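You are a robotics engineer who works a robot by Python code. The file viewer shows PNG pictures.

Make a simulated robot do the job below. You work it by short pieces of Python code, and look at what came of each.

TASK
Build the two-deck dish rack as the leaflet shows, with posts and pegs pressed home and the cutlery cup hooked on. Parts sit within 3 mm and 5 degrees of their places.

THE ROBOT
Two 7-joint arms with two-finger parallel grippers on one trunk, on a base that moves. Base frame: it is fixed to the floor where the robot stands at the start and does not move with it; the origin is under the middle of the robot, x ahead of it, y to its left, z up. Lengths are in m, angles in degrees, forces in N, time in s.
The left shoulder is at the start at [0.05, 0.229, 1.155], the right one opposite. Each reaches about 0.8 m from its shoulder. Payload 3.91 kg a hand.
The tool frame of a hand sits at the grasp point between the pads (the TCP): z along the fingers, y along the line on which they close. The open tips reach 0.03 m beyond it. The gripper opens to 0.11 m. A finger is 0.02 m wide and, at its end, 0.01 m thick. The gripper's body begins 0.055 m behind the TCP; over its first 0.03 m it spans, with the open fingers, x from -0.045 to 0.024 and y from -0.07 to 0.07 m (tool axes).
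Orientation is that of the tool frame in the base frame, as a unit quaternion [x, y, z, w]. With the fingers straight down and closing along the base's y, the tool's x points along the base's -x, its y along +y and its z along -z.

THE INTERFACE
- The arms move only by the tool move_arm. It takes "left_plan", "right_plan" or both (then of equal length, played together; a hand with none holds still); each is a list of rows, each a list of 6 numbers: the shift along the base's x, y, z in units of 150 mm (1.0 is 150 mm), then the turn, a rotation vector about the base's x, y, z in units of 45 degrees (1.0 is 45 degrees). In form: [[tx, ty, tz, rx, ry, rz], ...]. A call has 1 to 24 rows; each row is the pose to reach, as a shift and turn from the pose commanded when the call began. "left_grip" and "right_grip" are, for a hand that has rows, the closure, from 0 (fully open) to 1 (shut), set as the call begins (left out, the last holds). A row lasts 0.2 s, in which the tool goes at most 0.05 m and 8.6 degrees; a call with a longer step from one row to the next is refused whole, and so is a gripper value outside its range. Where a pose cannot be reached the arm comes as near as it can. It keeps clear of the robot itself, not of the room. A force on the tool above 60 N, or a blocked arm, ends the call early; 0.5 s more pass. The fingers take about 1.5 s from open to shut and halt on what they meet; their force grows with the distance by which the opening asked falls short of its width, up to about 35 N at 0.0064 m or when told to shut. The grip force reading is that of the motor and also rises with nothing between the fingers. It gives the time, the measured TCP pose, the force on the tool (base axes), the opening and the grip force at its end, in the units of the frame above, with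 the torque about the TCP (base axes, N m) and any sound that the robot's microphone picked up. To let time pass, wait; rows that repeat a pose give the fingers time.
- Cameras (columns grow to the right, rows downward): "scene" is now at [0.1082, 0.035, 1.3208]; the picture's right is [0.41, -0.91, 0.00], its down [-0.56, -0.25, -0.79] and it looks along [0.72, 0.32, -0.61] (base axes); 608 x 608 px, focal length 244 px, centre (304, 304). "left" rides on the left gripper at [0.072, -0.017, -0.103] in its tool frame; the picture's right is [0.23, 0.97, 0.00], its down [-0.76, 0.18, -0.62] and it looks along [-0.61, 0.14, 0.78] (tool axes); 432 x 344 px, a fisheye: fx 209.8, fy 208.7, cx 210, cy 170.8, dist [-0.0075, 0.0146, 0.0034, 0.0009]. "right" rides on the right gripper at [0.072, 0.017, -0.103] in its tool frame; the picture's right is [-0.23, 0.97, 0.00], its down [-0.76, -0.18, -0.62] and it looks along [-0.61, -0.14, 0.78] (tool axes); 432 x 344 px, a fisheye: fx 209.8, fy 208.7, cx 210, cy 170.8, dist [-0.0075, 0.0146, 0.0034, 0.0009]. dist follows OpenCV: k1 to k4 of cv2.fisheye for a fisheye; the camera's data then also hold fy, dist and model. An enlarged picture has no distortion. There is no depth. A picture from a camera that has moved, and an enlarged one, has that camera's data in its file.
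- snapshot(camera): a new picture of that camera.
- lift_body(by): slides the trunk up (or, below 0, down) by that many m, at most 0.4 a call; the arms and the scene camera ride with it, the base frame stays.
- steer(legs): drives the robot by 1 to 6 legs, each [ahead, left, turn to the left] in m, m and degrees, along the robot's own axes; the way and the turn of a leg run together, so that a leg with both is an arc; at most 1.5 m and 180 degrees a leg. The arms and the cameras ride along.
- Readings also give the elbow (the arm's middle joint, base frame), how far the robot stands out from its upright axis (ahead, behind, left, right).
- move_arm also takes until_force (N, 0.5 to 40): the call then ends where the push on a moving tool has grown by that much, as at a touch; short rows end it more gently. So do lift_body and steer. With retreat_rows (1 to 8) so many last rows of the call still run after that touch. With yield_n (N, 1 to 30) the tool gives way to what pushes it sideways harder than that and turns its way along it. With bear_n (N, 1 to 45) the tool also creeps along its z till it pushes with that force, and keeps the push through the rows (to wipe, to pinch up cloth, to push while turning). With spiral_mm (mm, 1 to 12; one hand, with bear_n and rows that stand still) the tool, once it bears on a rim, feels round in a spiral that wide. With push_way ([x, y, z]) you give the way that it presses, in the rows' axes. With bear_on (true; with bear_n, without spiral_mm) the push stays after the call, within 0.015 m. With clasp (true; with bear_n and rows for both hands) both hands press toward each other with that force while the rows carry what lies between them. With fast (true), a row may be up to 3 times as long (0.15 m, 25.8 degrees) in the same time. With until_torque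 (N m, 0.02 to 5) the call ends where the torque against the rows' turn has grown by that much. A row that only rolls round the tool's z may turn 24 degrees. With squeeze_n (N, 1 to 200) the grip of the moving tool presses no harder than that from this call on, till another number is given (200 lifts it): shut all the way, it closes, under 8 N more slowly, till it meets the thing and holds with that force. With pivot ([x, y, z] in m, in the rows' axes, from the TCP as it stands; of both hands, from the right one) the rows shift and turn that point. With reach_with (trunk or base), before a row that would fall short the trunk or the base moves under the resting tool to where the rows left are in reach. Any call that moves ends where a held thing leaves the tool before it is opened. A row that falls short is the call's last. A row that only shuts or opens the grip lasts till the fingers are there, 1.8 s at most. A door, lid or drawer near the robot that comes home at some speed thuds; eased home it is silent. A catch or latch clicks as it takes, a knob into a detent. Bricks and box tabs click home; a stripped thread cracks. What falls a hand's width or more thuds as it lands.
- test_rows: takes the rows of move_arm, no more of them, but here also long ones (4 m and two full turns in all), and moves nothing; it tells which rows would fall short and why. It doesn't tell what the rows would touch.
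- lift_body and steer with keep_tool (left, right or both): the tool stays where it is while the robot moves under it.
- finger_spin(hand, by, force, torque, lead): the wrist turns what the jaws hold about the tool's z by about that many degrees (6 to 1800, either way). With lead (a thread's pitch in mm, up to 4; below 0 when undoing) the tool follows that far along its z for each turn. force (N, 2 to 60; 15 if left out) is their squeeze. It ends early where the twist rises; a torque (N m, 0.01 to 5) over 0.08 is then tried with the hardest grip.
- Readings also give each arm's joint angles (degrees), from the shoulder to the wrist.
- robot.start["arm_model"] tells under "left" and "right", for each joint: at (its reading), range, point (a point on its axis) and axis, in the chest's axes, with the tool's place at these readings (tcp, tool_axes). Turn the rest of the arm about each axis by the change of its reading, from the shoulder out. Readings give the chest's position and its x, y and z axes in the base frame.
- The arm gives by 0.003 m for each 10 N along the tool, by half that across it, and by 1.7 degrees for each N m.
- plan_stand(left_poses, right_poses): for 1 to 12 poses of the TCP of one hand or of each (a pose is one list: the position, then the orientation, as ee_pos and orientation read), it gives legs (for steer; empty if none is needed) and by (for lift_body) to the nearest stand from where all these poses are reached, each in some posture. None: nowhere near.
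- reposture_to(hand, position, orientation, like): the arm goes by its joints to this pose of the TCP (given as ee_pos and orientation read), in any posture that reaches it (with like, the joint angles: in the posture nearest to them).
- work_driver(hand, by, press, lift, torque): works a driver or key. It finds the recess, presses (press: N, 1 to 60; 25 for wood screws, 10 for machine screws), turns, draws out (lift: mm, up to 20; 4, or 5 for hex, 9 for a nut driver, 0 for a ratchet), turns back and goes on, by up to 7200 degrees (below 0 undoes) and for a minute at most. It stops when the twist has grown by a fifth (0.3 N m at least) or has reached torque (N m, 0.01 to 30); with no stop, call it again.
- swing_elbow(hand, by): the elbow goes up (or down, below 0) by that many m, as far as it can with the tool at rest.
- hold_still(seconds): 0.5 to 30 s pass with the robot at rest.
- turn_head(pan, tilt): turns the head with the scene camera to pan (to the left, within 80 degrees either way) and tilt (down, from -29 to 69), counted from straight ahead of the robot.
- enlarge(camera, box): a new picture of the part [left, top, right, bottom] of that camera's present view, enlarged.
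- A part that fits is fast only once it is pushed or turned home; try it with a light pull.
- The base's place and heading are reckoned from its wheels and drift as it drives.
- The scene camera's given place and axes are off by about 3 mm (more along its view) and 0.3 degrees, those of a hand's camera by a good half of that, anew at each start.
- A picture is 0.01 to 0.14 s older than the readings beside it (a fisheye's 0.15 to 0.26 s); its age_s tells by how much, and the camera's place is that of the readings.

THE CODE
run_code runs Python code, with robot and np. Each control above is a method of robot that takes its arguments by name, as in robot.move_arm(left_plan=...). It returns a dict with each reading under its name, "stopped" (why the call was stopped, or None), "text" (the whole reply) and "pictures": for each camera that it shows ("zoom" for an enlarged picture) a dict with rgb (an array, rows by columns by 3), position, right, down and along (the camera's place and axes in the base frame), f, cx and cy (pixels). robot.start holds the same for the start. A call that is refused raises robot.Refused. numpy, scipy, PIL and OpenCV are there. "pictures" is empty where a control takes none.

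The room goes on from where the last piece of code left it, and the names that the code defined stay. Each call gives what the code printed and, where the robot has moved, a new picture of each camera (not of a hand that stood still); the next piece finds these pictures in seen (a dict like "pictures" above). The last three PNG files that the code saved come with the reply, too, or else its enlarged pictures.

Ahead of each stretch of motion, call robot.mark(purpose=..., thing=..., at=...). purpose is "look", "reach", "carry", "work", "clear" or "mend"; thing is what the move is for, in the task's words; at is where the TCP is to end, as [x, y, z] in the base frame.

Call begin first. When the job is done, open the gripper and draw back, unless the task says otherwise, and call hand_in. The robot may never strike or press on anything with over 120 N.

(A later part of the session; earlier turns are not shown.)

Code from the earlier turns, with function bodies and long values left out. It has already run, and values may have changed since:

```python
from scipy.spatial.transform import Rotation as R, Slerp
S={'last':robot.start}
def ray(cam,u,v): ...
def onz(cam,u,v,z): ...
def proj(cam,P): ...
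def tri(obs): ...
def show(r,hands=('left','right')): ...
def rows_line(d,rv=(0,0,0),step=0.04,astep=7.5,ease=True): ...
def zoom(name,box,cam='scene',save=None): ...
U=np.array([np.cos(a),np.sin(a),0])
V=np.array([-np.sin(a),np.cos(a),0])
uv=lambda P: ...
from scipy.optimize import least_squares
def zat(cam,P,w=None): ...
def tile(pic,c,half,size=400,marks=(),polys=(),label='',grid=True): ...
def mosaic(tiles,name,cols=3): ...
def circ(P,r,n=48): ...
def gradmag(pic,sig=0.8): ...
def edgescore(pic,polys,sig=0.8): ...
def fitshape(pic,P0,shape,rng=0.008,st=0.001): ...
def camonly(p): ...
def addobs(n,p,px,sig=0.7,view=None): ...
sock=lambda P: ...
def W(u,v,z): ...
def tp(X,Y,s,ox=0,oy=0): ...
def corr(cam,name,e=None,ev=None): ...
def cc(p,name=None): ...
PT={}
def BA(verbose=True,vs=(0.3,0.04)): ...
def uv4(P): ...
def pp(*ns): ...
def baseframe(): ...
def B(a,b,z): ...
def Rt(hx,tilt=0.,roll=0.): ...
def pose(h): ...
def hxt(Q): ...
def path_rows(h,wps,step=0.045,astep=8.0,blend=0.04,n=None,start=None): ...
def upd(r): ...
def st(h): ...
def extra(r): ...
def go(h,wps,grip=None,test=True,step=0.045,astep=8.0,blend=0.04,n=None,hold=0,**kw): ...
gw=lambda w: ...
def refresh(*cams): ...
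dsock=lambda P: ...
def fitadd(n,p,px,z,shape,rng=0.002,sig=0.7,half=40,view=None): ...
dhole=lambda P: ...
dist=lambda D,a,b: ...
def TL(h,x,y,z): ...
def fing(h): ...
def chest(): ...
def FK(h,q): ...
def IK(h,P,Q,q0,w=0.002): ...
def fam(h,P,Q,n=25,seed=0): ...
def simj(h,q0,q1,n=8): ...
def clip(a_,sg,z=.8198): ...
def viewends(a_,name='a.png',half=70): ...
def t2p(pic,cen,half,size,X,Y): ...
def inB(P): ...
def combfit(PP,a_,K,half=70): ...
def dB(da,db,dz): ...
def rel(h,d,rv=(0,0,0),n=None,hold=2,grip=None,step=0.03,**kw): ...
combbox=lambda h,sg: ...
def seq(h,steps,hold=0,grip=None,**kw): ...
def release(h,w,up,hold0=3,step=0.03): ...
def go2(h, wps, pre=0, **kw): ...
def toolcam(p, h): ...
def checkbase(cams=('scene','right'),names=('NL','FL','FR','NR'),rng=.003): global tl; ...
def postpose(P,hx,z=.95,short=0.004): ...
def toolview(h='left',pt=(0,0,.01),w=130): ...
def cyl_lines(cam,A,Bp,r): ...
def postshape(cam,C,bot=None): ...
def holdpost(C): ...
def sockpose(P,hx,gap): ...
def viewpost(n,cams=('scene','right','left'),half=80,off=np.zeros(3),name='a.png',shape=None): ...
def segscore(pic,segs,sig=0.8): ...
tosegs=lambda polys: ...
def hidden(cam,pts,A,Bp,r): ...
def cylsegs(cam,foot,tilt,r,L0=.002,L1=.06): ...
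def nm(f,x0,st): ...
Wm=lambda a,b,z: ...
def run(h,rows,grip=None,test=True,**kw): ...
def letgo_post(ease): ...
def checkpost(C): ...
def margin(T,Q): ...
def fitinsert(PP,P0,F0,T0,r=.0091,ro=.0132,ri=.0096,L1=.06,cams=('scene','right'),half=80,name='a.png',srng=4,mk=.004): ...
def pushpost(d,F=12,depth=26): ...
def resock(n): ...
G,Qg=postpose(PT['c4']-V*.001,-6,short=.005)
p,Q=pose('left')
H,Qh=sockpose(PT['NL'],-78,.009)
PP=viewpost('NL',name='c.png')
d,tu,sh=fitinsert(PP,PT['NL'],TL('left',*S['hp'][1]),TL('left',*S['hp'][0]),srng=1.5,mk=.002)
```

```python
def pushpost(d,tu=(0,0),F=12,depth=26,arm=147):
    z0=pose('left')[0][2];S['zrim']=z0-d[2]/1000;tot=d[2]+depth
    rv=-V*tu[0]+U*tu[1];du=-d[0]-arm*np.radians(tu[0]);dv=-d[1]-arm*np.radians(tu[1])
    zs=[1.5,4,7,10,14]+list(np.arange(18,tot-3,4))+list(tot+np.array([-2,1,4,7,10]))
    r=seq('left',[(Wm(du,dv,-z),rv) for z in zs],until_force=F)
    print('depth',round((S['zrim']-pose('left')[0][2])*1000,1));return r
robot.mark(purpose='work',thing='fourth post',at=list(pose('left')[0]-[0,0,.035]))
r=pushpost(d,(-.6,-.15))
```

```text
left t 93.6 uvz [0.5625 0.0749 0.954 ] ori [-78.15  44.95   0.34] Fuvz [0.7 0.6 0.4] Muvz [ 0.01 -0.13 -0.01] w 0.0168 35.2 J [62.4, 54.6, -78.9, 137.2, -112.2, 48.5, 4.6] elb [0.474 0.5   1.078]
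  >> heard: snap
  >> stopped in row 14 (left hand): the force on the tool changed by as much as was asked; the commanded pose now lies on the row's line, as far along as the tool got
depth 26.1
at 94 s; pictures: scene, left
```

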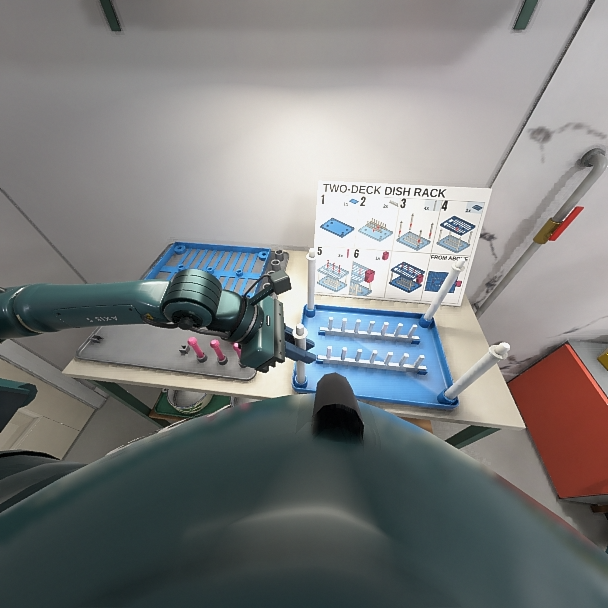

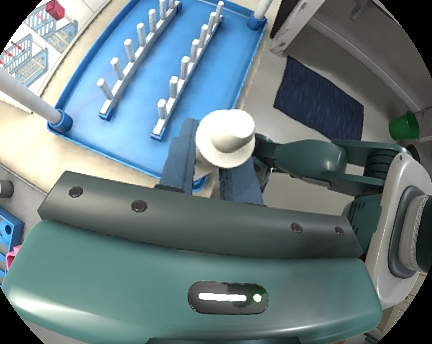

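```python
print(uv4(PT['dM']),uv4(PT['dL']),uv4(PT['dR']))
DM=PT['dM']+W(.0012,-.0009,0)
Qd=Rt(8,17)
Gd=np.array([DM[0],DM[1],.816])-Qd.apply([-.002,0,.025])
for nm_,T in[('pick',Gd),('lift',Gd+[0,0,.05]),('mid',W(.70,.25,1.08)),('place',W(.66,-.076,1.035))]:
    qq,e=IK('left',T,Qd,[80,30,-80,80,-110,70,30],w=.01);print(nm_,uv(T),qq.round(0),round(e,2),uv(FK('left',qq)[2][3]))
r=letgo_post(0.0)
robot.mark(purpose='reach',thing='upper deck',at=list(Gd))
r=go2('left',[(W(.60,.20,1.02),Rt(-60,38)),(W(.82,.39,.97),Rt(0,20)),(Gd+[0,0,.07],Qd),(Gd+[0,0,.022],Qd)],blend=.04,hold=3)
```

```text
[0.8921 0.4096 0.8216] [0.8916 0.5046 0.8216] [0.8923 0.3145 0.8216]
pick [0.888 0.408 0.84 ] [  71.   38.  -79.   48. -106.   63.   20.] 0.0 [0.54  0.434 1.083]
lift [0.888 0.408 0.89 ] [  75.   41.  -79.   53. -106.   69.   22.] 0.0 [0.538 0.446 1.105]
mid [0.7  0.25 1.08] [ 93.  52. -75. 114. -97. 100.  69.] 0.0 [0.501 0.493 1.18 ]
place [ 0.66  -0.076  1.035] [  91.   -5.  -81.   87. -107.  101.   98.] 0.0 [0.6   0.213 1.171]
left t 95.7 uvz [0.5546 0.1167 0.995 ] ori [-78.15  44.95   0.34] Fuvz [-1.  -0.1 -0.7] Muvz [ 0.04 -0.01  0.01] w 0.0506 0.0 J [66.6, 65.6, -73.8, 142.0, -97.5, 49.3, -3.0] elb [0.432 0.534 1.111]
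18 rows
left t 99.5 uvz [0.8886 0.4084 0.8629] ori [ 8.08 16.73  0.25] Fuvz [ 0.1  0.7 -0.6] Muvz [-0.02 -0.02  0.02] w 0.0506 0.0 J [71.1, 39.0, -75.0, 49.9, -108.6, 66.8, 20.3] elb [0.538 0.442 1.085]
  >> left_mean force: [0.16, -0.19, 0.1]
  >> right_mean force: [0.13, 0.15, -0.23]
at 100 s; pictures: scene, left
```

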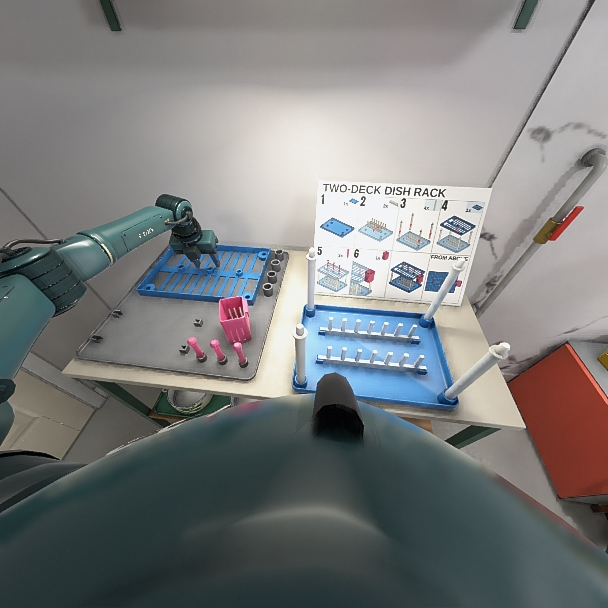

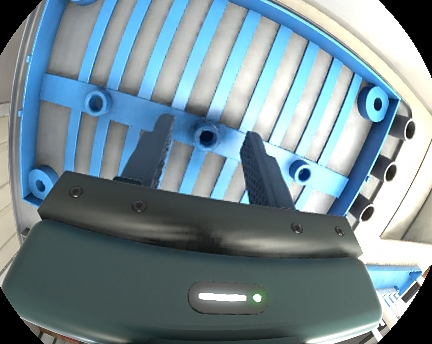

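```python
refresh();tl=[];DK={}
PT['dFR']=PT['dNR']+PT['dFL']-PT['dNL']
for n,sh in[('dM',dsock),('dL',dsock),('dR',dsock),('dFR',dhole),('dNL',dhole)]:
    q=zat('left',PT[n],80);c=cc(q);P,s=fitshape(c,PT[n],sh,.005,.001);DK[n]=P
    tl.append(tile(q,proj(c,P),100,300,polys=[proj(c,x) for x in sh(P)],label=n,grid=False));print(n,uv4(P),((uv4(P)-uv4(PT[n]))*1000).round(1))
p,Q=pose('left');print('dM in tool',(Q.inv().apply(DK['dM']-[0,0,.0056]+[0,0,.0229]-p)*1000).round(1))
mosaic(tl,'a.png',5)
PIN={};tl=[];PINP={}
colsh=lambda P:[circ(P,.012)]
for n in('NL','FL','FR','NR'):
    P0=np.array([PT[n][0],PT[n][1],.9984])
    for cam in('scene','right'):
        q=zat(cam,P0);c=cc(q);P,s=fitshape(c,P0,colsh,.005,.001);PIN[n,cam]=P;PINP[n,cam]=q
        tl.append(tile(q,proj(c,P),85,380,polys=[proj(c,x) for x in colsh(P)],label=n+cam,grid=False));print(n,cam,uv4(P),((uv4(P)-uv4(P0))*1000).round(1))
mosaic(tl,'b.png',4)
```

```text
dM [0.8917 0.4086 0.8216] [-0.4 -1.   0. ]
dL [0.8915 0.5048 0.8216] [-0.1  0.2  0. ]
dR [0.8916 0.3124 0.8216] [-0.7 -2.1  0. ]
dFR [0.9935 0.2551 0.8156] [-1.6 -5.8  0. ]
dNL [0.7894 0.5615 0.8157] [-2.8  0.9  0. ]
dM in tool [-3.9  0.2 23.9]
NL scene [0.5627 0.0748 0.9984] [-0.6  1.3  0. ]
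NL right [0.5624 0.0738 0.9984] [-0.9  0.3  0. ]
FL scene [0.7627 0.0765 0.9984] [-0.1  1.2  0. ]
FL right [0.7616 0.0747 0.9984] [-1.2 -0.6  0. ]
FR scene [ 0.7655 -0.2237  0.9984] [-1.9  1.8  0. ]
FR right [ 0.7645 -0.2244  0.9984] [-2.9  1.1  0. ]
NR scene [ 0.5653 -0.2251  0.9984] [-2.1  3.1  0. ]
NR right [ 0.5647 -0.2254  0.9984] [-2.7  2.8  0. ]
at 100 s; pictures: a.png, b.png
```

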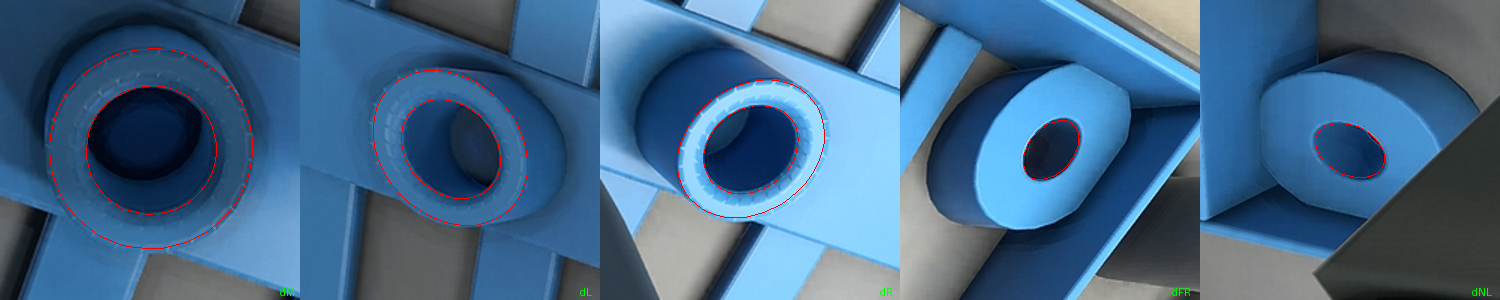

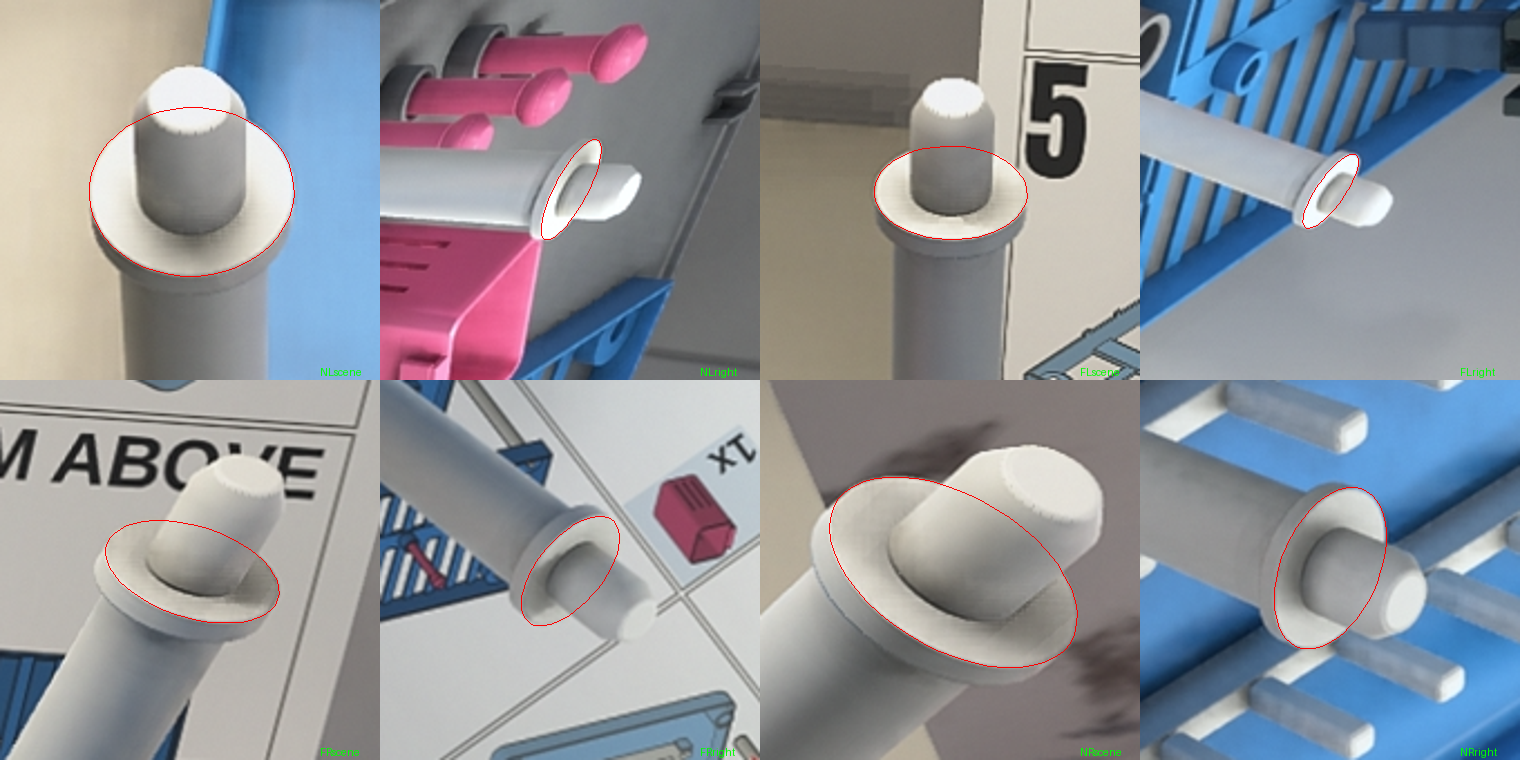

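```python
r=seq('left',[(Wm(0,0,-z),(0,0,0)) for z in(5,10,14,17,19,21,23,25,27)],grip=gw(.036),until_force=2)
refresh('left','scene')
p=zat('left',TL('left',0,0,.02),100);c=cc(p);p2=zat('scene',PT['dM']);c2=cc(p2)
mosaic([tile(p,(216,216),216,600,polys=[proj(c,x) for x in fing('left')+dsock(DK['dM'])]),tile(p2,proj(c2,PT['dM']),80,600,polys=[proj(c2,x) for x in fing('left')])],'a.png',2)
```

```text
left t 101.9 uvz [0.8871 0.4064 0.8412] ori [ 8.08 16.73  0.25] Fuvz [-0.1 -0.8 -0.5] Muvz [-0.02 -0.    0.01] w 0.0358 0.2 J [69.2, 37.9, -75.3, 48.0, -108.8, 64.4, 19.9] elb [0.537 0.433 1.078]
  >> stopped in row 9 (left hand): the force on the tool changed by as much as was asked; the commanded pose now lies on the row's line, as far along as the tool got
at 102 s; pictures: scene, left, a.png
```

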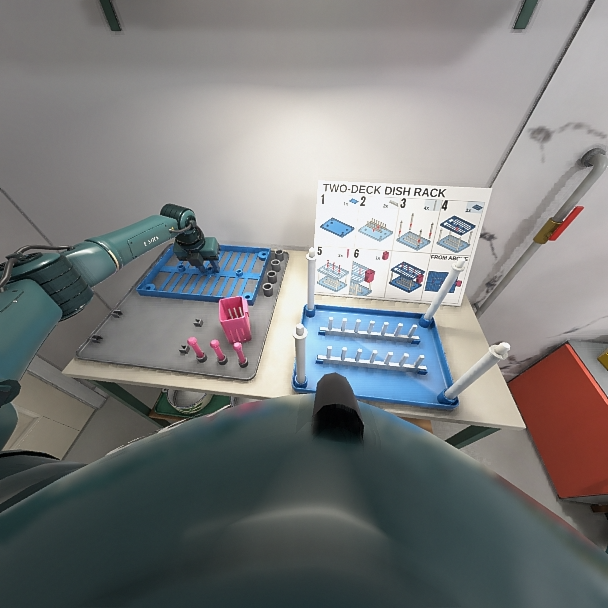

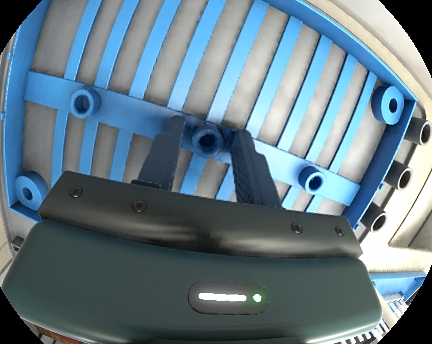

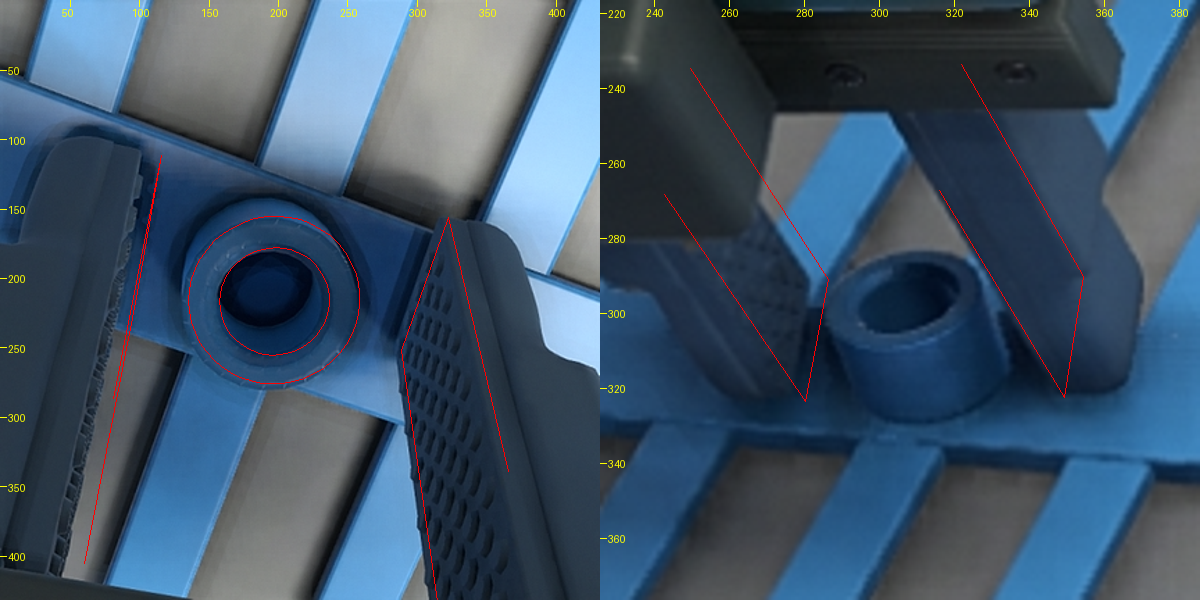

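```python
r=seq('left',[((0,0,0),(0,0,0))],grip=1.0)
def deck_px():
    refresh('left');out={}
    for n,sh in[('dM',dsock),('dL',dsock),('dR',dsock),('dFR',dhole),('dNL',dhole)]:
        P0=TL('left',*S['dk'][n]);q=zat('left',P0,80);c=cc(q);P,s=fitshape(c,P0,sh,.004,.001);p,Q=pose('left');out[n]=Q.inv().apply(P-p)
    return out
p,Q=pose('left');S['dk']={n:Q.inv().apply(np.array([DK[n][0],DK[n][1],.8216 if len(n)==2 else .817])-p) for n in DK};S['dQ']=Q
d0=deck_px();S['dk']=d0;print({n:(v*1000).round(1) for n,v in d0.items()})
robot.mark(purpose='carry',thing='upper deck',at=list(W(.659,-.075,1.033)))
r=seq('left',[(Wm(-a,0,z),(0,0,0)) for a,z in((0,3),(0,10),(0,25),(2,45),(5,60))],hold=3)
d1=deck_px();print({n:((d1[n]-d0[n])*1000).round(1) for n in d0})
```

```text
left t 102.7 uvz [0.8871 0.4064 0.8411] ori [ 8.08 16.73  0.25] Fuvz [ 0.1 -0.3  0.7] Muvz [ 0.03  0.01 -0.01] w 0.0203 35.0 J [69.2, 37.9, -75.3, 48.1, -108.9, 64.4, 19.9] elb [0.537 0.433 1.078]
  >> left_mean force: [0.03, -0.06, -0.12]
  >> right_mean force: [0.21, -0.19, 0.31]
{'dM': array([-1.1, -1.5, 20. ]), 'dL': array([ 11.8, -96.5,  23.5]), 'dR': array([-14.4,  93. ,  16.5]), 'dFR': array([ 72.3, 162.1,  47.6]), 'dNL': array([ -77.6, -165.7,    1.1])}
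left t 104.4 uvz [0.8824 0.4066 0.9   ] ori [ 8.08 16.73  0.25] Fuvz [-0.1 -0.3 -2. ] Muvz [-0.01  0.   -0.03] w 0.0204 34.9 J [74.0, 42.1, -74.5, 56.0, -108.6, 71.5, 22.8] elb [0.533 0.451 1.104]
  >> left_mean force: [0.18, -0.12, -1.71]
  >> right_mean force: [0.23, 0.11, 0.06]
{'dM': array([-0.5, -0.1, -0.1]), 'dL': array([-0.5, -0.1, -0.1]), 'dR': array([-0.6,  0.3, -0.2]), 'dFR': array([-0.4,  0.7, -0.1]), 'dNL': array([-0.4, -0.2, -0.1])}
at 104 s; pictures: scene, left, 313_zoom.png, 314_zoom.png, 315_zoom.png
```

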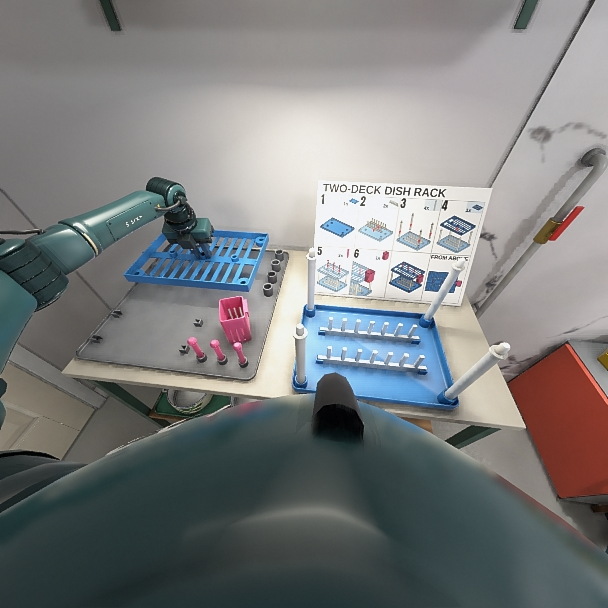

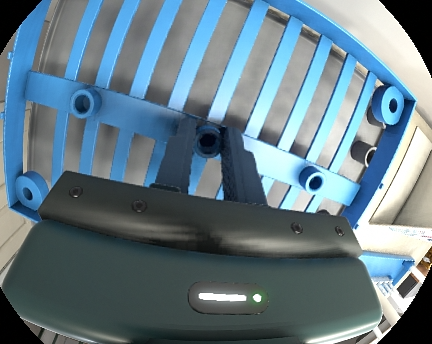

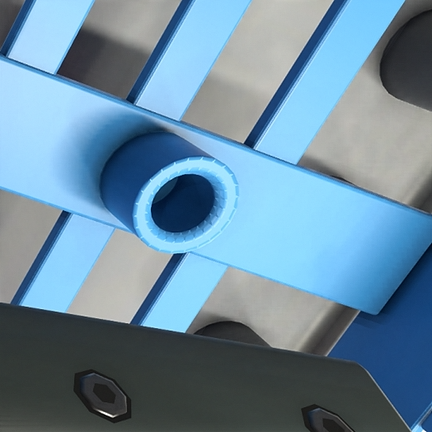

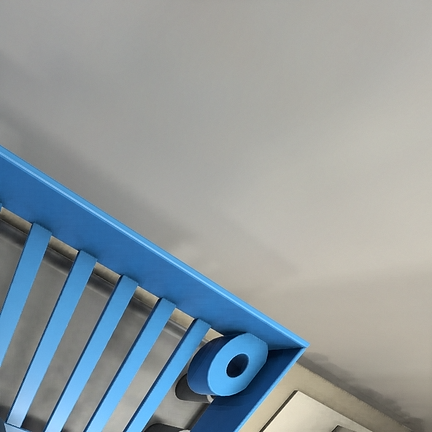

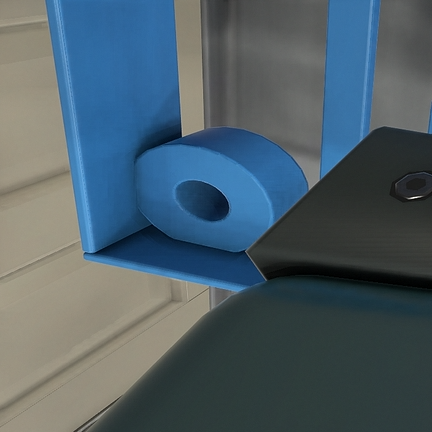

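```python
PC=np.mean([PIN[n,'scene'] for n in('NL','FL','FR','NR')],0);print(uv4(PC))
Qp=R.from_euler('z',.5,degrees=True)*S['dQ']
cen=(d1['dM']+d1['dL']+d1['dR'])/3;off=Qp.apply(cen);H=np.array([PC[0]-off[0],PC[1]-off[1],1.062]);print(uv4(H))
r=go2('left',[(W(.86,.405,.98),None),(W(.79,.38,1.075),None),(W(.69,.22,1.09),Qp),(H+[0,0,.028],Qp),(H,Qp)],blend=.05,hold=3,step=.04)
```

```text
[ 0.664  -0.0744  0.9984]
[ 0.6603 -0.0765  1.062 ]
22 rows
left t 108.9 uvz [ 0.6574 -0.0759  1.0624] ori [ 8.44 17.09  0.27] Fuvz [-0.4  0.3 -1.8] Muvz [0.01 0.01 0.  ] w 0.0204 34.6 J [100.5, -3.8, -85.9, 86.9, -96.6, 96.7, 99.3] elb [0.596 0.216 1.218]
  >> left_mean force: [0.03, 0.1, -2.36]
  >> right_mean force: [-0.13, 0.43, -0.38]
at 109 s; pictures: scene, left
```

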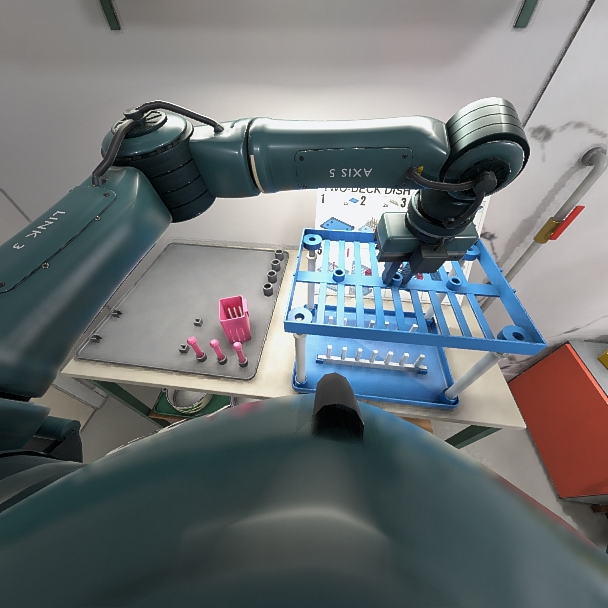

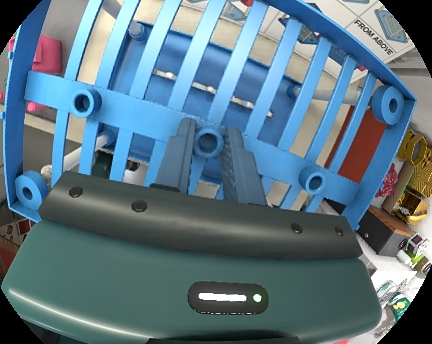

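```python
ROFF=np.mean([PIN[n,'right']-PIN[n,'scene'] for n in('NL','FL','FR','NR')],0);print(uv4(ROFF)*1000)
def deckmodel(x):
    # x: centre u,v,z of the corner boss tops (mm), yaw, slope along u, slope along v (deg)
    out={}
    for n,(a_,b_,dz) in dict(NL=(-.1,.15,0),FL=(.1,.15,0),FR=(.1,-.15,0),NR=(-.1,-.15,0),dL=(0,.095,.0046),dM=(0,0,.0046),dR=(0,-.095,.0046)).items():
        y=np.radians(x[3]);out[n]=W(x[0]/1000+a_*np.cos(y)-b_*np.sin(y),x[1]/1000+a_*np.sin(y)+b_*np.cos(y),x[2]/1000+dz+a_*np.radians(x[4])+b_*np.radians(x[5]))
    return out
def deckfit(x0,names=('NL','FL','FR','NR','dL','dR'),rng=.006,skip=()):
    refresh('scene','right');M=deckmodel(x0);ob=[];tl=[]
    for cam in('scene','right'):
        for n in names:
            if (n,cam) in skip: continue
            q=zat(cam,M[n]);c=cc(q)
            if cam=='right': c['position']=c['position']-ROFF
            sh=dsock if n[0]=='d' else dhole
            P,s=fitshape(c,M[n],sh,rng,.001);ob.append((n,cam,c,proj(c,P),s))
            tl.append(tile(q,proj(c,P),75,260,polys=[proj(c,x) for x in sh(P)],label='%s %s %.1f'%(n,cam,s),grid=False))
    mosaic(tl,'a.png',6);S['dob']=ob;return ob
def decksolve(x0,skip=()):
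    ob=[o for o in S['dob'] if (o[0],o[1]) not in skip]
    f=lambda x:np.concatenate([proj(c,deckmodel(x)[n])-px for n,cam,c,px,s in ob])
    o=least_squares(f,x0,loss='soft_l1');print('deck',o.x.round(2),'sd',(np.sqrt(np.diag(np.linalg.inv(o.jac.T@o.jac)))).round(2));print([(a[0],a[1][0],list(r_.round(1))) for a,r_ in zip(ob,o.fun.reshape(-1,2))])
    M=deckmodel(o.x)
    for n in('NL','FL','FR','NR'): print(n,((uv4(M[n])-uv4(PIN[n,'scene']))*1000).round(1))
    return o.x
x0=np.array([662,-74,1037,.5,0,0.]);ob=deckfit(x0);x=decksolve(x0)
```

```text
[-0.8 -1.   0. ]
deck [ 6.62640e+02 -7.43800e+01  1.03917e+03  4.90000e-01  2.40000e-01
 -1.50000e-01] sd [0.19 0.13 0.2  0.08 0.12 0.1 ]
[('NL', 's', [np.float64(-0.8), np.float64(0.2)]), ('FL', 's', [np.float64(0.1), np.float64(0.4)]), ('FR', 's', [np.float64(-10.5), np.float64(-24.0)]), ('NR', 's', [np.float64(0.5), np.float64(0.1)]), ('dL', 's', [np.float64(0.1), np.float64(-1.1)]), ('dR', 's', [np.float64(0.2), np.float64(-0.3)]), ('NL', 'r', [np.float64(0.4), np.float64(-0.3)]), ('FL', 'r', [np.float64(-3.8), np.float64(10.3)]), ('FR', 'r', [np.float64(-1.1), np.float64(0.7)]), ('NR', 'r', [np.float64(-1.1), np.float64(-0.8)]), ('dL', 'r', [np.float64(0.4), np.float64(-1.0)]), ('dR', 'r', [np.float64(-0.1), np.float64(-0.8)])]
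NL [-1.3  0.  40. ]
FL [-1.3  0.  40.8]
FR [-1.6  0.2 41.6]
NR [-1.4 -0.1 40.7]
at 109 s; pictures: a.png
```

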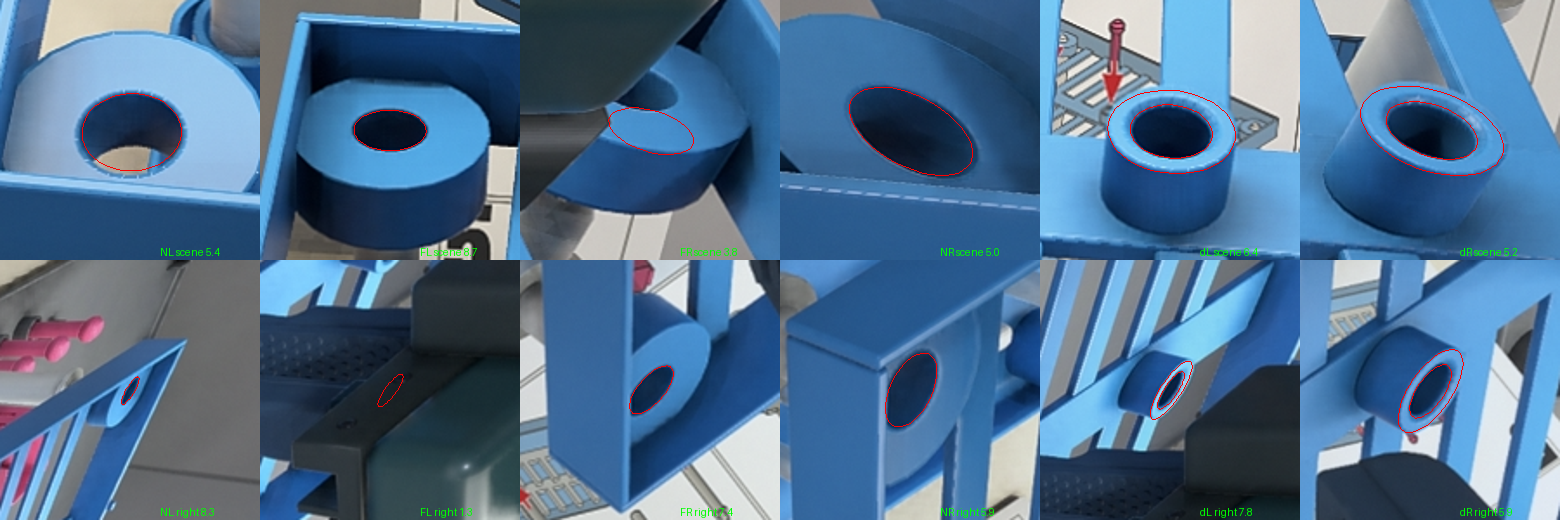

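```python
x=decksolve(x0,skip=[('FR','scene'),('FL','right')])
z0=pose('left')[0][2]
r=seq('left',[(Wm(1.4,0,-z),V*.2+U*.12) for z in(2,5,8,10,12,14,17,20,23,26,28,30,32,34,36)],until_force=6)
print('down',(z0-pose('left')[0][2])*1000)
x0=np.array([664,-74.4,1039.2-(z0-pose('left')[0][2])*1000,.5,0,0.]);ob=deckfit(x0,rng=.004,skip=[('FL','right')]);x=decksolve(x0)
```

```text
deck [ 6.62790e+02 -7.43600e+01  1.03911e+03  4.80000e-01  2.70000e-01
 -1.90000e-01] sd [0.19 0.12 0.19 0.08 0.12 0.1 ]
[('NL', 's', [np.float64(-0.8), np.float64(0.3)]), ('FL', 's', [np.float64(0.1), np.float64(0.5)]), ('NR', 's', [np.float64(0.1), np.float64(-0.3)]), ('dL', 's', [np.float64(0.0), np.float64(-1.0)]), ('dR', 's', [np.float64(0.0), np.float64(-0.7)]), ('NL', 'r', [np.float64(0.1), np.float64(-0.1)]), ('FR', 'r', [np.float64(-0.9), np.float64(1.0)]), ('NR', 'r', [np.float64(-1.0), np.float64(-0.5)]), ('dL', 'r', [np.float64(0.1), np.float64(-0.8)]), ('dR', 'r', [np.float64(-0.1), np.float64(-0.6)])]
NL [-1.2  0.  39.7]
FL [-1.2  0.  40.7]
FR [-1.5  0.2 41.7]
NR [-1.2 -0.1 40.7]
left t 112.2 uvz [ 0.6611 -0.0747  1.0342] ori [ 8.47 16.9   0.11] Fuvz [-0.7  0.4  0.4] Muvz [-0.    0.02 -0.01] w 0.0204 34.5 J [98.0, -3.6, -88.3, 87.4, -98.7, 94.5, 99.8] elb [0.599 0.216 1.204]
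  >> stopped in row 14 (left hand): the force on the tool changed by as much as was asked; the commanded pose now lies on the row's line, as far along as the tool got
down 28.200000000000003
deck [ 6.64240e+02 -7.39500e+01  1.01348e+03  7.10000e-01 -2.10000e-01
  7.00000e-02] sd [0.28 0.16 0.31 0.08 0.11 0.1 ]
[('NL', 's', [np.float64(-0.7), np.float64(-0.1)]), ('FL', 's', [np.float64(0.2), np.float64(0.8)]), ('FR', 's', [np.float64(0.1), np.float64(0.3)]), ('NR', 's', [np.float64(-1.3), np.float64(0.1)]), ('dL', 's', [np.float64(1.6), np.float64(-0.2)]), ('dR', 's', [np.float64(3.7), np.float64(-0.2)]), ('NL', 'r', [np.float64(-0.4), np.float64(4.1)]), ('FR', 'r', [np.float64(0.9), np.float64(-0.4)]), ('NR', 'r', [np.float64(0.2), np.float64(2.1)]), ('dL', 'r', [np.float64(2.2), np.float64(-2.5)]), ('dR', 'r', [np.float64(-0.5), np.float64(-0.3)])]
NL [-0.3  0.  15.6]
FL [-0.3  0.8 14.9]
FR [ 0.6  1.  14.5]
NR [ 0.8 -0.1 15.3]
at 112 s; pictures: scene, left, a.png
```

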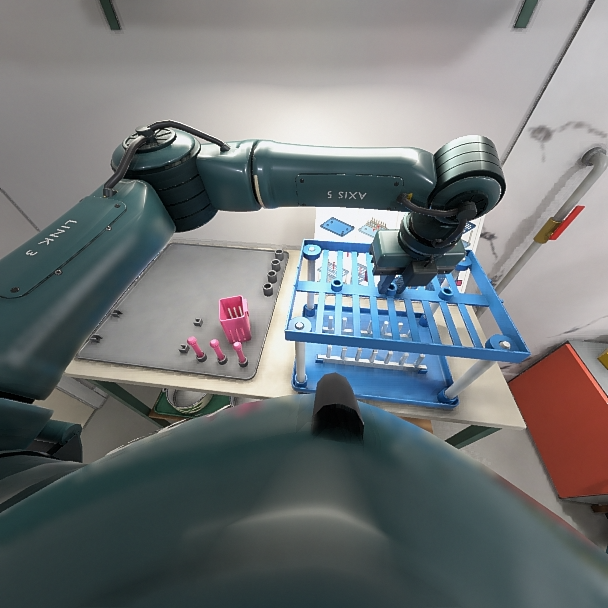

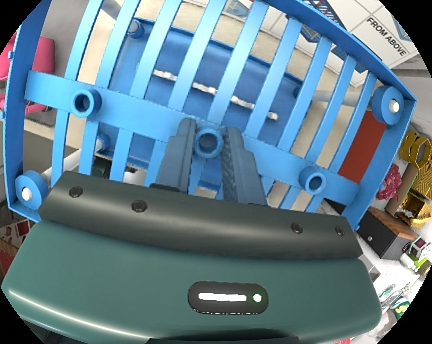

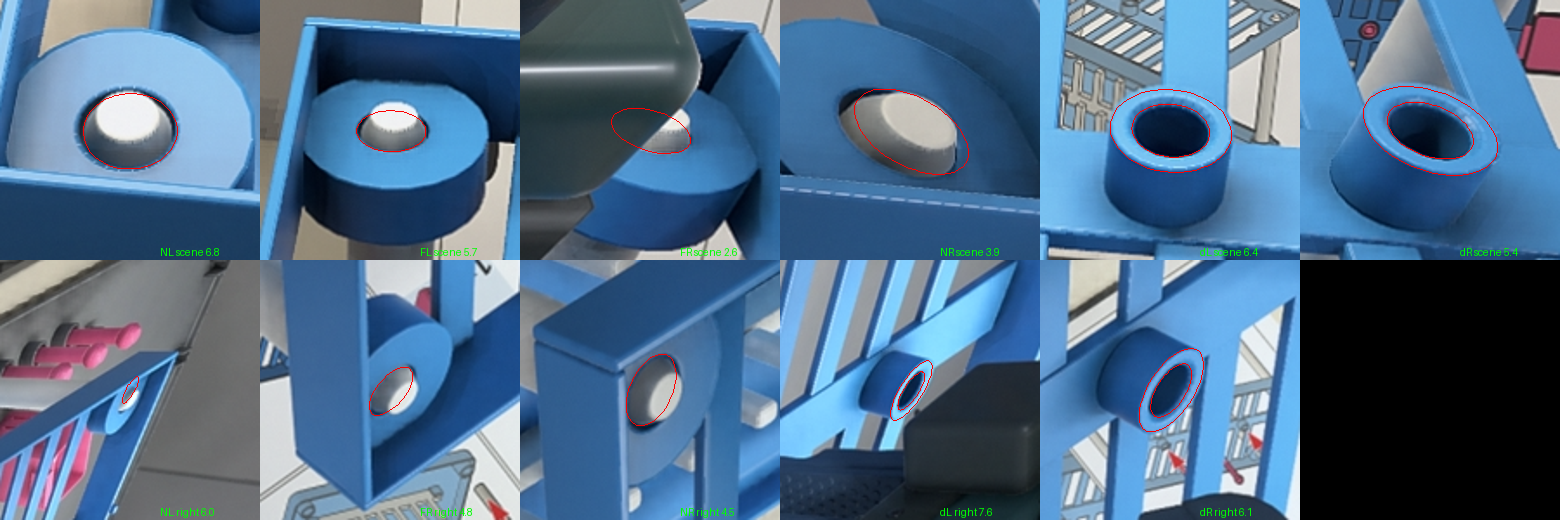

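```python
pa=zat('scene',W(.597,.262,.85));pb=zat('scene',W(.665,.235,.87));c=cc(pa)
def pegshape(cam,top):
    return [circ(top,.0055),circ(top-[0,0,.006],.010),circ(top-[0,0,.010],.010),circ(top-[0,0,.078],.006)]+cyl_lines(cam,top-[0,0,.015],top-[0,0,.078],.006)
PT['pegR']=PT['pegM']*2-PT['pegL']
mosaic([tile(pa,(304,304),220,880,polys=[proj(c,x) for x in pegshape(c,PT['pegM'])]),tile(pb,(304,304),220,880)],'a.png',2)
pp('pegL','pegM')
for nm_,T,Q in[('pickL',W(.595,.313,.895),Rt(-5,12)),('pickR',W(.595,.213,.895),Rt(-5,12)),('R',W(.663,-.167,1.10),Rt(-45,12)),('Rhi',W(.663,-.167,1.13),Rt(-45,12)),('L',W(.663,.02,1.10),Rt(-25,12))]:
    qq,e=IK('left',T,Q,[90,20,-80,80,-100,90,60],w=.01);print(nm_,qq.round(0),round(e,2),uv(FK('left',qq)[2][3]))
```

```text
pegL [0.5967 0.3124 0.8835] [0.6 0.6 1.9]
pegM [0.5971 0.2625 0.8835] [0.8 0.9 1.9]
pickL [  75.   77.  -92.  133. -114.   73.   56.] 0.0 [0.386 0.558 1.137]
pickR [  74.   56.  -91.  133. -118.   83.   75.] 0.0 [0.48  0.506 1.109]
R [ 99. -17. -76.  63. -94.  94.  36.] 0.0 [0.577 0.147 1.214]
Rhi [103. -18. -74.  60. -92.  96.  35.] 0.0 [0.572 0.142 1.231]
L [ 97.  16. -76. 100. -90.  99.  60.] 0.0 [0.595 0.325 1.206]
at 112 s; pictures: a.png
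```

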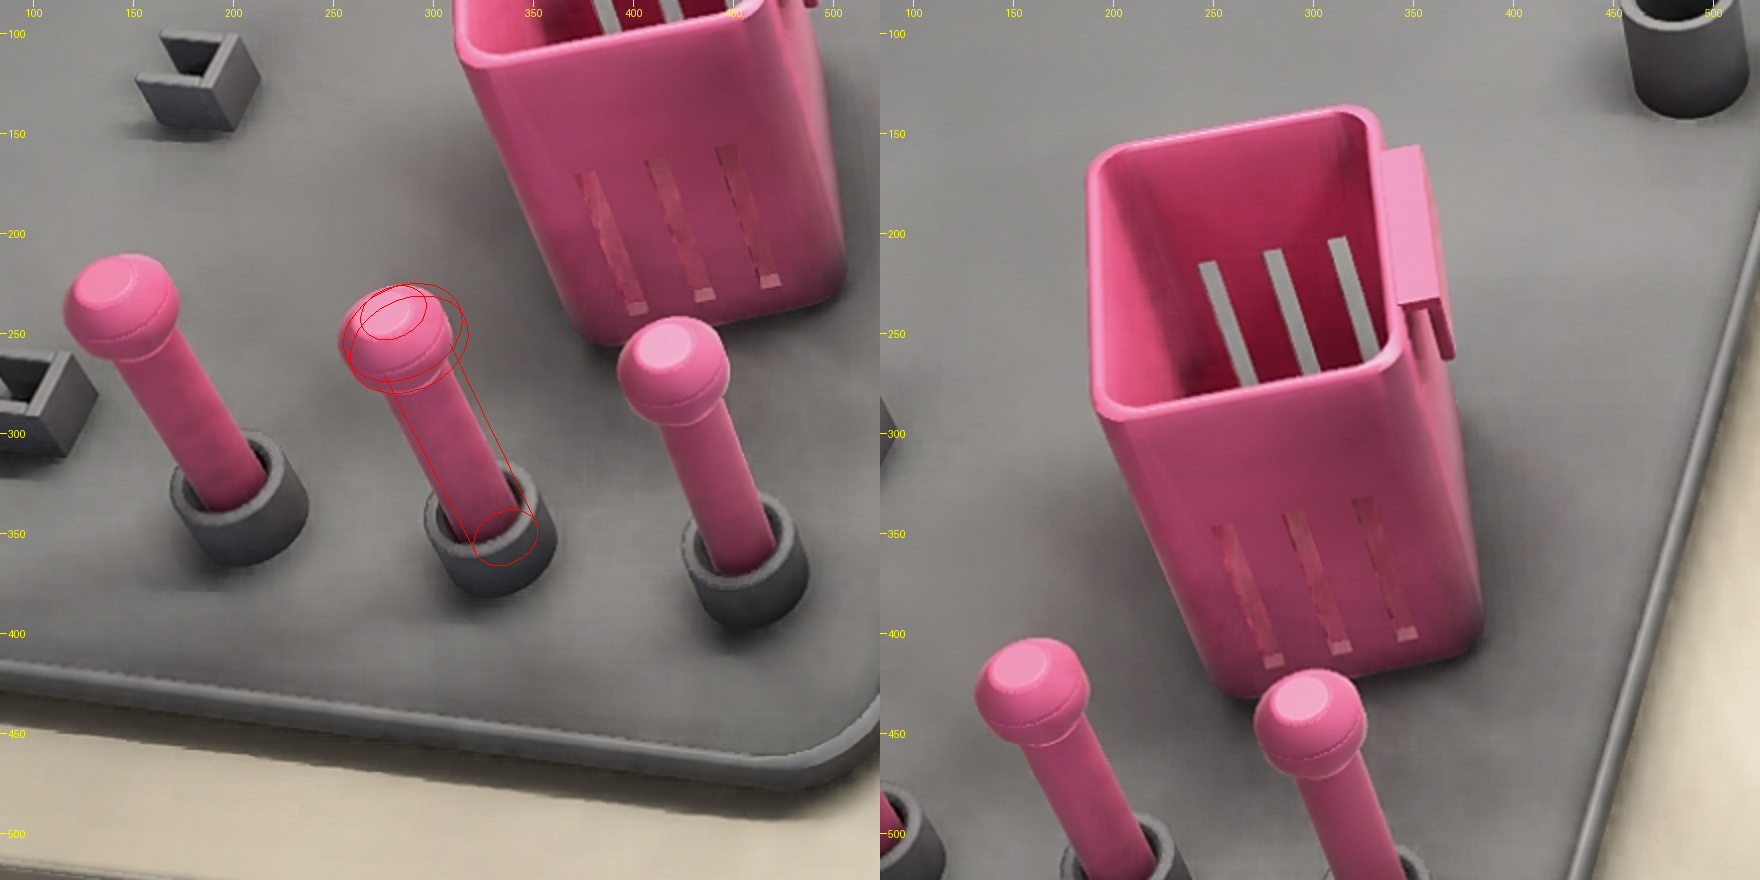

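```python
c=cc(pa)
for n,xy in dict(pegL=(105,280),pegM=(385,309),pegR=(663,345)).items():
    PT[n]=onz(c,*t2p(pa,(304,304),220,880,*xy),.8835);print(n,uv4(PT[n]))
def pegpose(P,hx,z=.846):
    Q=Rt(hx,36);return np.array([P[0],P[1],z])-Q.apply([0,0,.015]),Q
G,Qg=pegpose(PT['pegL'],-38)
for nm_,T,Q in[('pickL',G,Qg),('pickR',pegpose(PT['pegR'],-38)[0],Qg),('R',W(.664,-.16,1.06),Rt(-85,36)),('L',W(.664,.03,1.06),Rt(-85,36))]:
    qq,e=IK('left',T,Q,[70,40,-80,120,-120,60,30],w=.01);print(nm_,qq.round(0),round(e,2),uv(FK('left',qq)[2][3]))
p,Q=pose('left')
robot.mark(purpose='clear',thing='upper deck',at=list(p+[0,0,.045]))
r=release('left',.036,[0,0,.045],step=.025)
robot.mark(purpose='reach',thing='first peg',at=list(G))
r=go2('left',[(W(.64,.0,1.10),Rt(0,20)),(W(.60,.22,1.09),Rt(-25,30)),(W(.565,.335,.98),Qg),(G-Qg.apply([0,0,.05]),Qg),(G,Qg)],blend=.04,hold=3)
def checkpeg(T):
    refresh('left','scene')
    p=zat('left',TL('left',.005,0,.005),110);c=cc(p);sh=lambda P:[circ(P,.0053),circ(P-[0,0,.007],.0092)]
    P,s=fitshape(c,T,sh,.004,.001);pp_,Q=pose('left');print('top in tool',(Q.inv().apply(P-pp_)*1000).round(1),'vs model',((uv4(P)-uv4(T))*1000).round(1))
    p2=zat('scene',T-[0,0,.035]);c2=cc(p2)
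    mosaic([tile(p,(216,216),216,600,polys=[proj(c,q) for q in sh(P)+fing('left')]),tile(p2,proj(c2,T-[0,0,.035]),150,600,polys=[proj(c2,q) for q in fing('left')])],'a.png',2);return P
Pp=checkpeg(PT['pegL'])
```

```text
pegL [0.5974 0.3149 0.8835]
pegM [0.5976 0.2643 0.8835]
pegR [0.5965 0.2144 0.8835]
pickL [  57.   91.  -93.  132. -127.   29.   18.] 0.0 [0.311 0.573 1.153]
pickR [  51.   73.  -87.  138. -148.   47.   44.] 0.0 [0.384 0.552 1.095]
R [ 83.  -0. -73.  84. -98.  71.  -2.] 0.0 [0.602 0.236 1.131]
L [ 79.  33. -67. 110. -88.  74. -10.] 0.0 [0.563 0.411 1.117]
left t 113.9 uvz [ 0.6595 -0.0747  1.0785] ori [ 8.47 16.9   0.11] Fuvz [-0.3 -1.1  0.4] Muvz [ 0.02 -0.03 -0.02] w 0.0362 0.0 J [102.1, -4.1, -84.5, 85.3, -95.2, 98.1, 98.0] elb [0.596 0.214 1.227]
18 rows
TEST: left hand would fall short: row 9, 10, 11, 12, 13, 14 (row 9: joint 4 at its end (1 is at the shoulder); short by 0.031 m and 3.0 degrees; another posture of the arm reaches the last pose; with reach_with the robot looks for a place from which the rows are in reach)
Traceback (most recent call last):
  File "code66", line 14, in <module>
    r=go2('left',[(W(.64,.0,1.10),Rt(0,20)),(W(.60,.22,1.09),Rt(-25,30)),(W(.565,.335,.98),Qg),(G-Qg.apply([0,0,.05]),Qg),(G,Qg)],blend=.04,hold=3)
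  File "code33", line 12, in go2
    if 'every row is in reach' not in t: print('TEST:',t);raise RuntimeError('reach')
                                                          ^^^^^^^^^^^^^^^^^^^^^^^^^^^
RuntimeError: reach
at 114 s; pictures: scene, left
```

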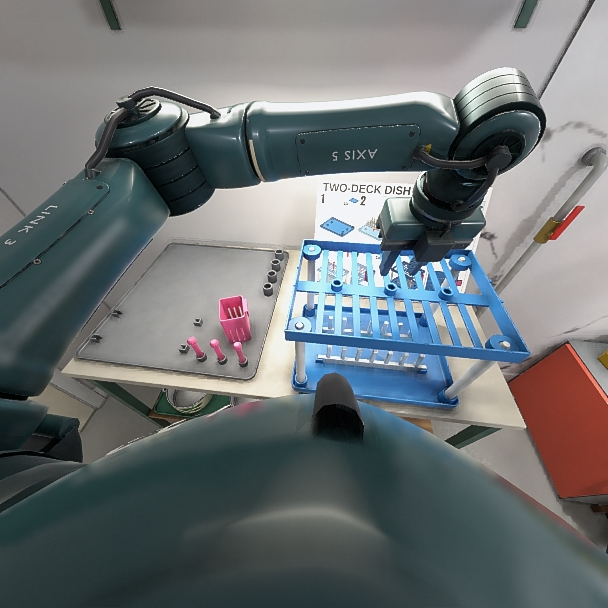

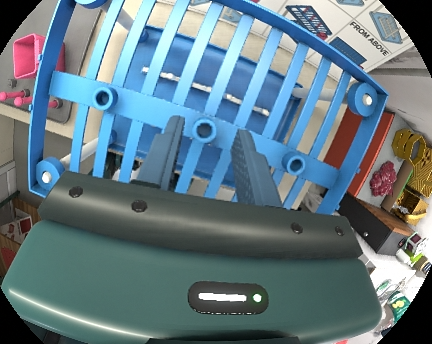

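```python
refresh();SO={};tl=[];M=deckmodel(np.array([664,-74.4,1011.5,.5,0,0.]))
for n in('dL','dM','dR'):
    ob=[]
    for cam in('scene','right'):
        q=zat(cam,M[n]);c=cc(q)
        if cam=='right': c['position']=c['position']-ROFF
        P,s=fitshape(c,M[n],dsock,.003,.001);ob.append((c,*proj(c,P)));tl.append(tile(q,proj(c,P),60,260,polys=[proj(c,x) for x in dsock(P)],label='%s %s %.1f'%(n,cam,s),grid=False))
    SO[n],e=tri(ob);print(n,uv4(SO[n]),e)
mosaic(tl,'b.png',6)
r=go2('left',[(W(.665,.0,1.10),Rt(-5,20)),(W(.655,.22,1.085),Rt(-35,28)),(G+[0,0,.10],Qg),(G,Qg)],blend=.04,hold=3)
def checkpeg(T):
    refresh('left','scene')
    p=zat('left',TL('left',.005,0,.005),110);c=cc(p);sh=lambda P:[circ(P,.0053),circ(P-[0,0,.007],.0092)]
    P,s=fitshape(c,T,sh,.004,.001);pp_,Q=pose('left');print('top in tool',(Q.inv().apply(P-pp_)*1000).round(1),'vs model',((uv4(P)-uv4(T))*1000).round(1))
    p2=zat('scene',T-[0,0,.035]);c2=cc(p2)
    mosaic([tile(p,(216,216),216,600,polys=[proj(c,q) for q in sh(P)+fing('left')]),tile(p2,proj(c2,T-[0,0,.035]),150,600,polys=[proj(c2,q) for q in fing('left')])],'a.png',2);return P
Pp=checkpeg(PT['pegL'])
```

```text
dL [0.6652 0.0216 1.0163] [0.2, 0.2]
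dM [ 0.6652 -0.0737  1.0169] [0.0, 0.0]
dR [ 0.6661 -0.1683  1.0171] [0.0, 0.0]
17 rows
left t 117.3 uvz [0.5923 0.32   0.8582] ori [-37.9   35.97  -0.33] Fuvz [ 0.1 -0.6  0.4] Muvz [ 0.01 -0.01  0.  ] w 0.0362 0.0 J [59.2, 90.8, -94.8, 131.6, -127.1, 29.0, 18.3] elb [0.309 0.569 1.152]
  >> left_mean force: [0.12, 0.25, -0.02]
  >> right_mean force: [0.16, -0.04, 0.22]
top in tool [ 21.5   3.6 -15.7] vs model [-1.  -2.8  0. ]
at 117 s; pictures: scene, left, b.png, a.png
```

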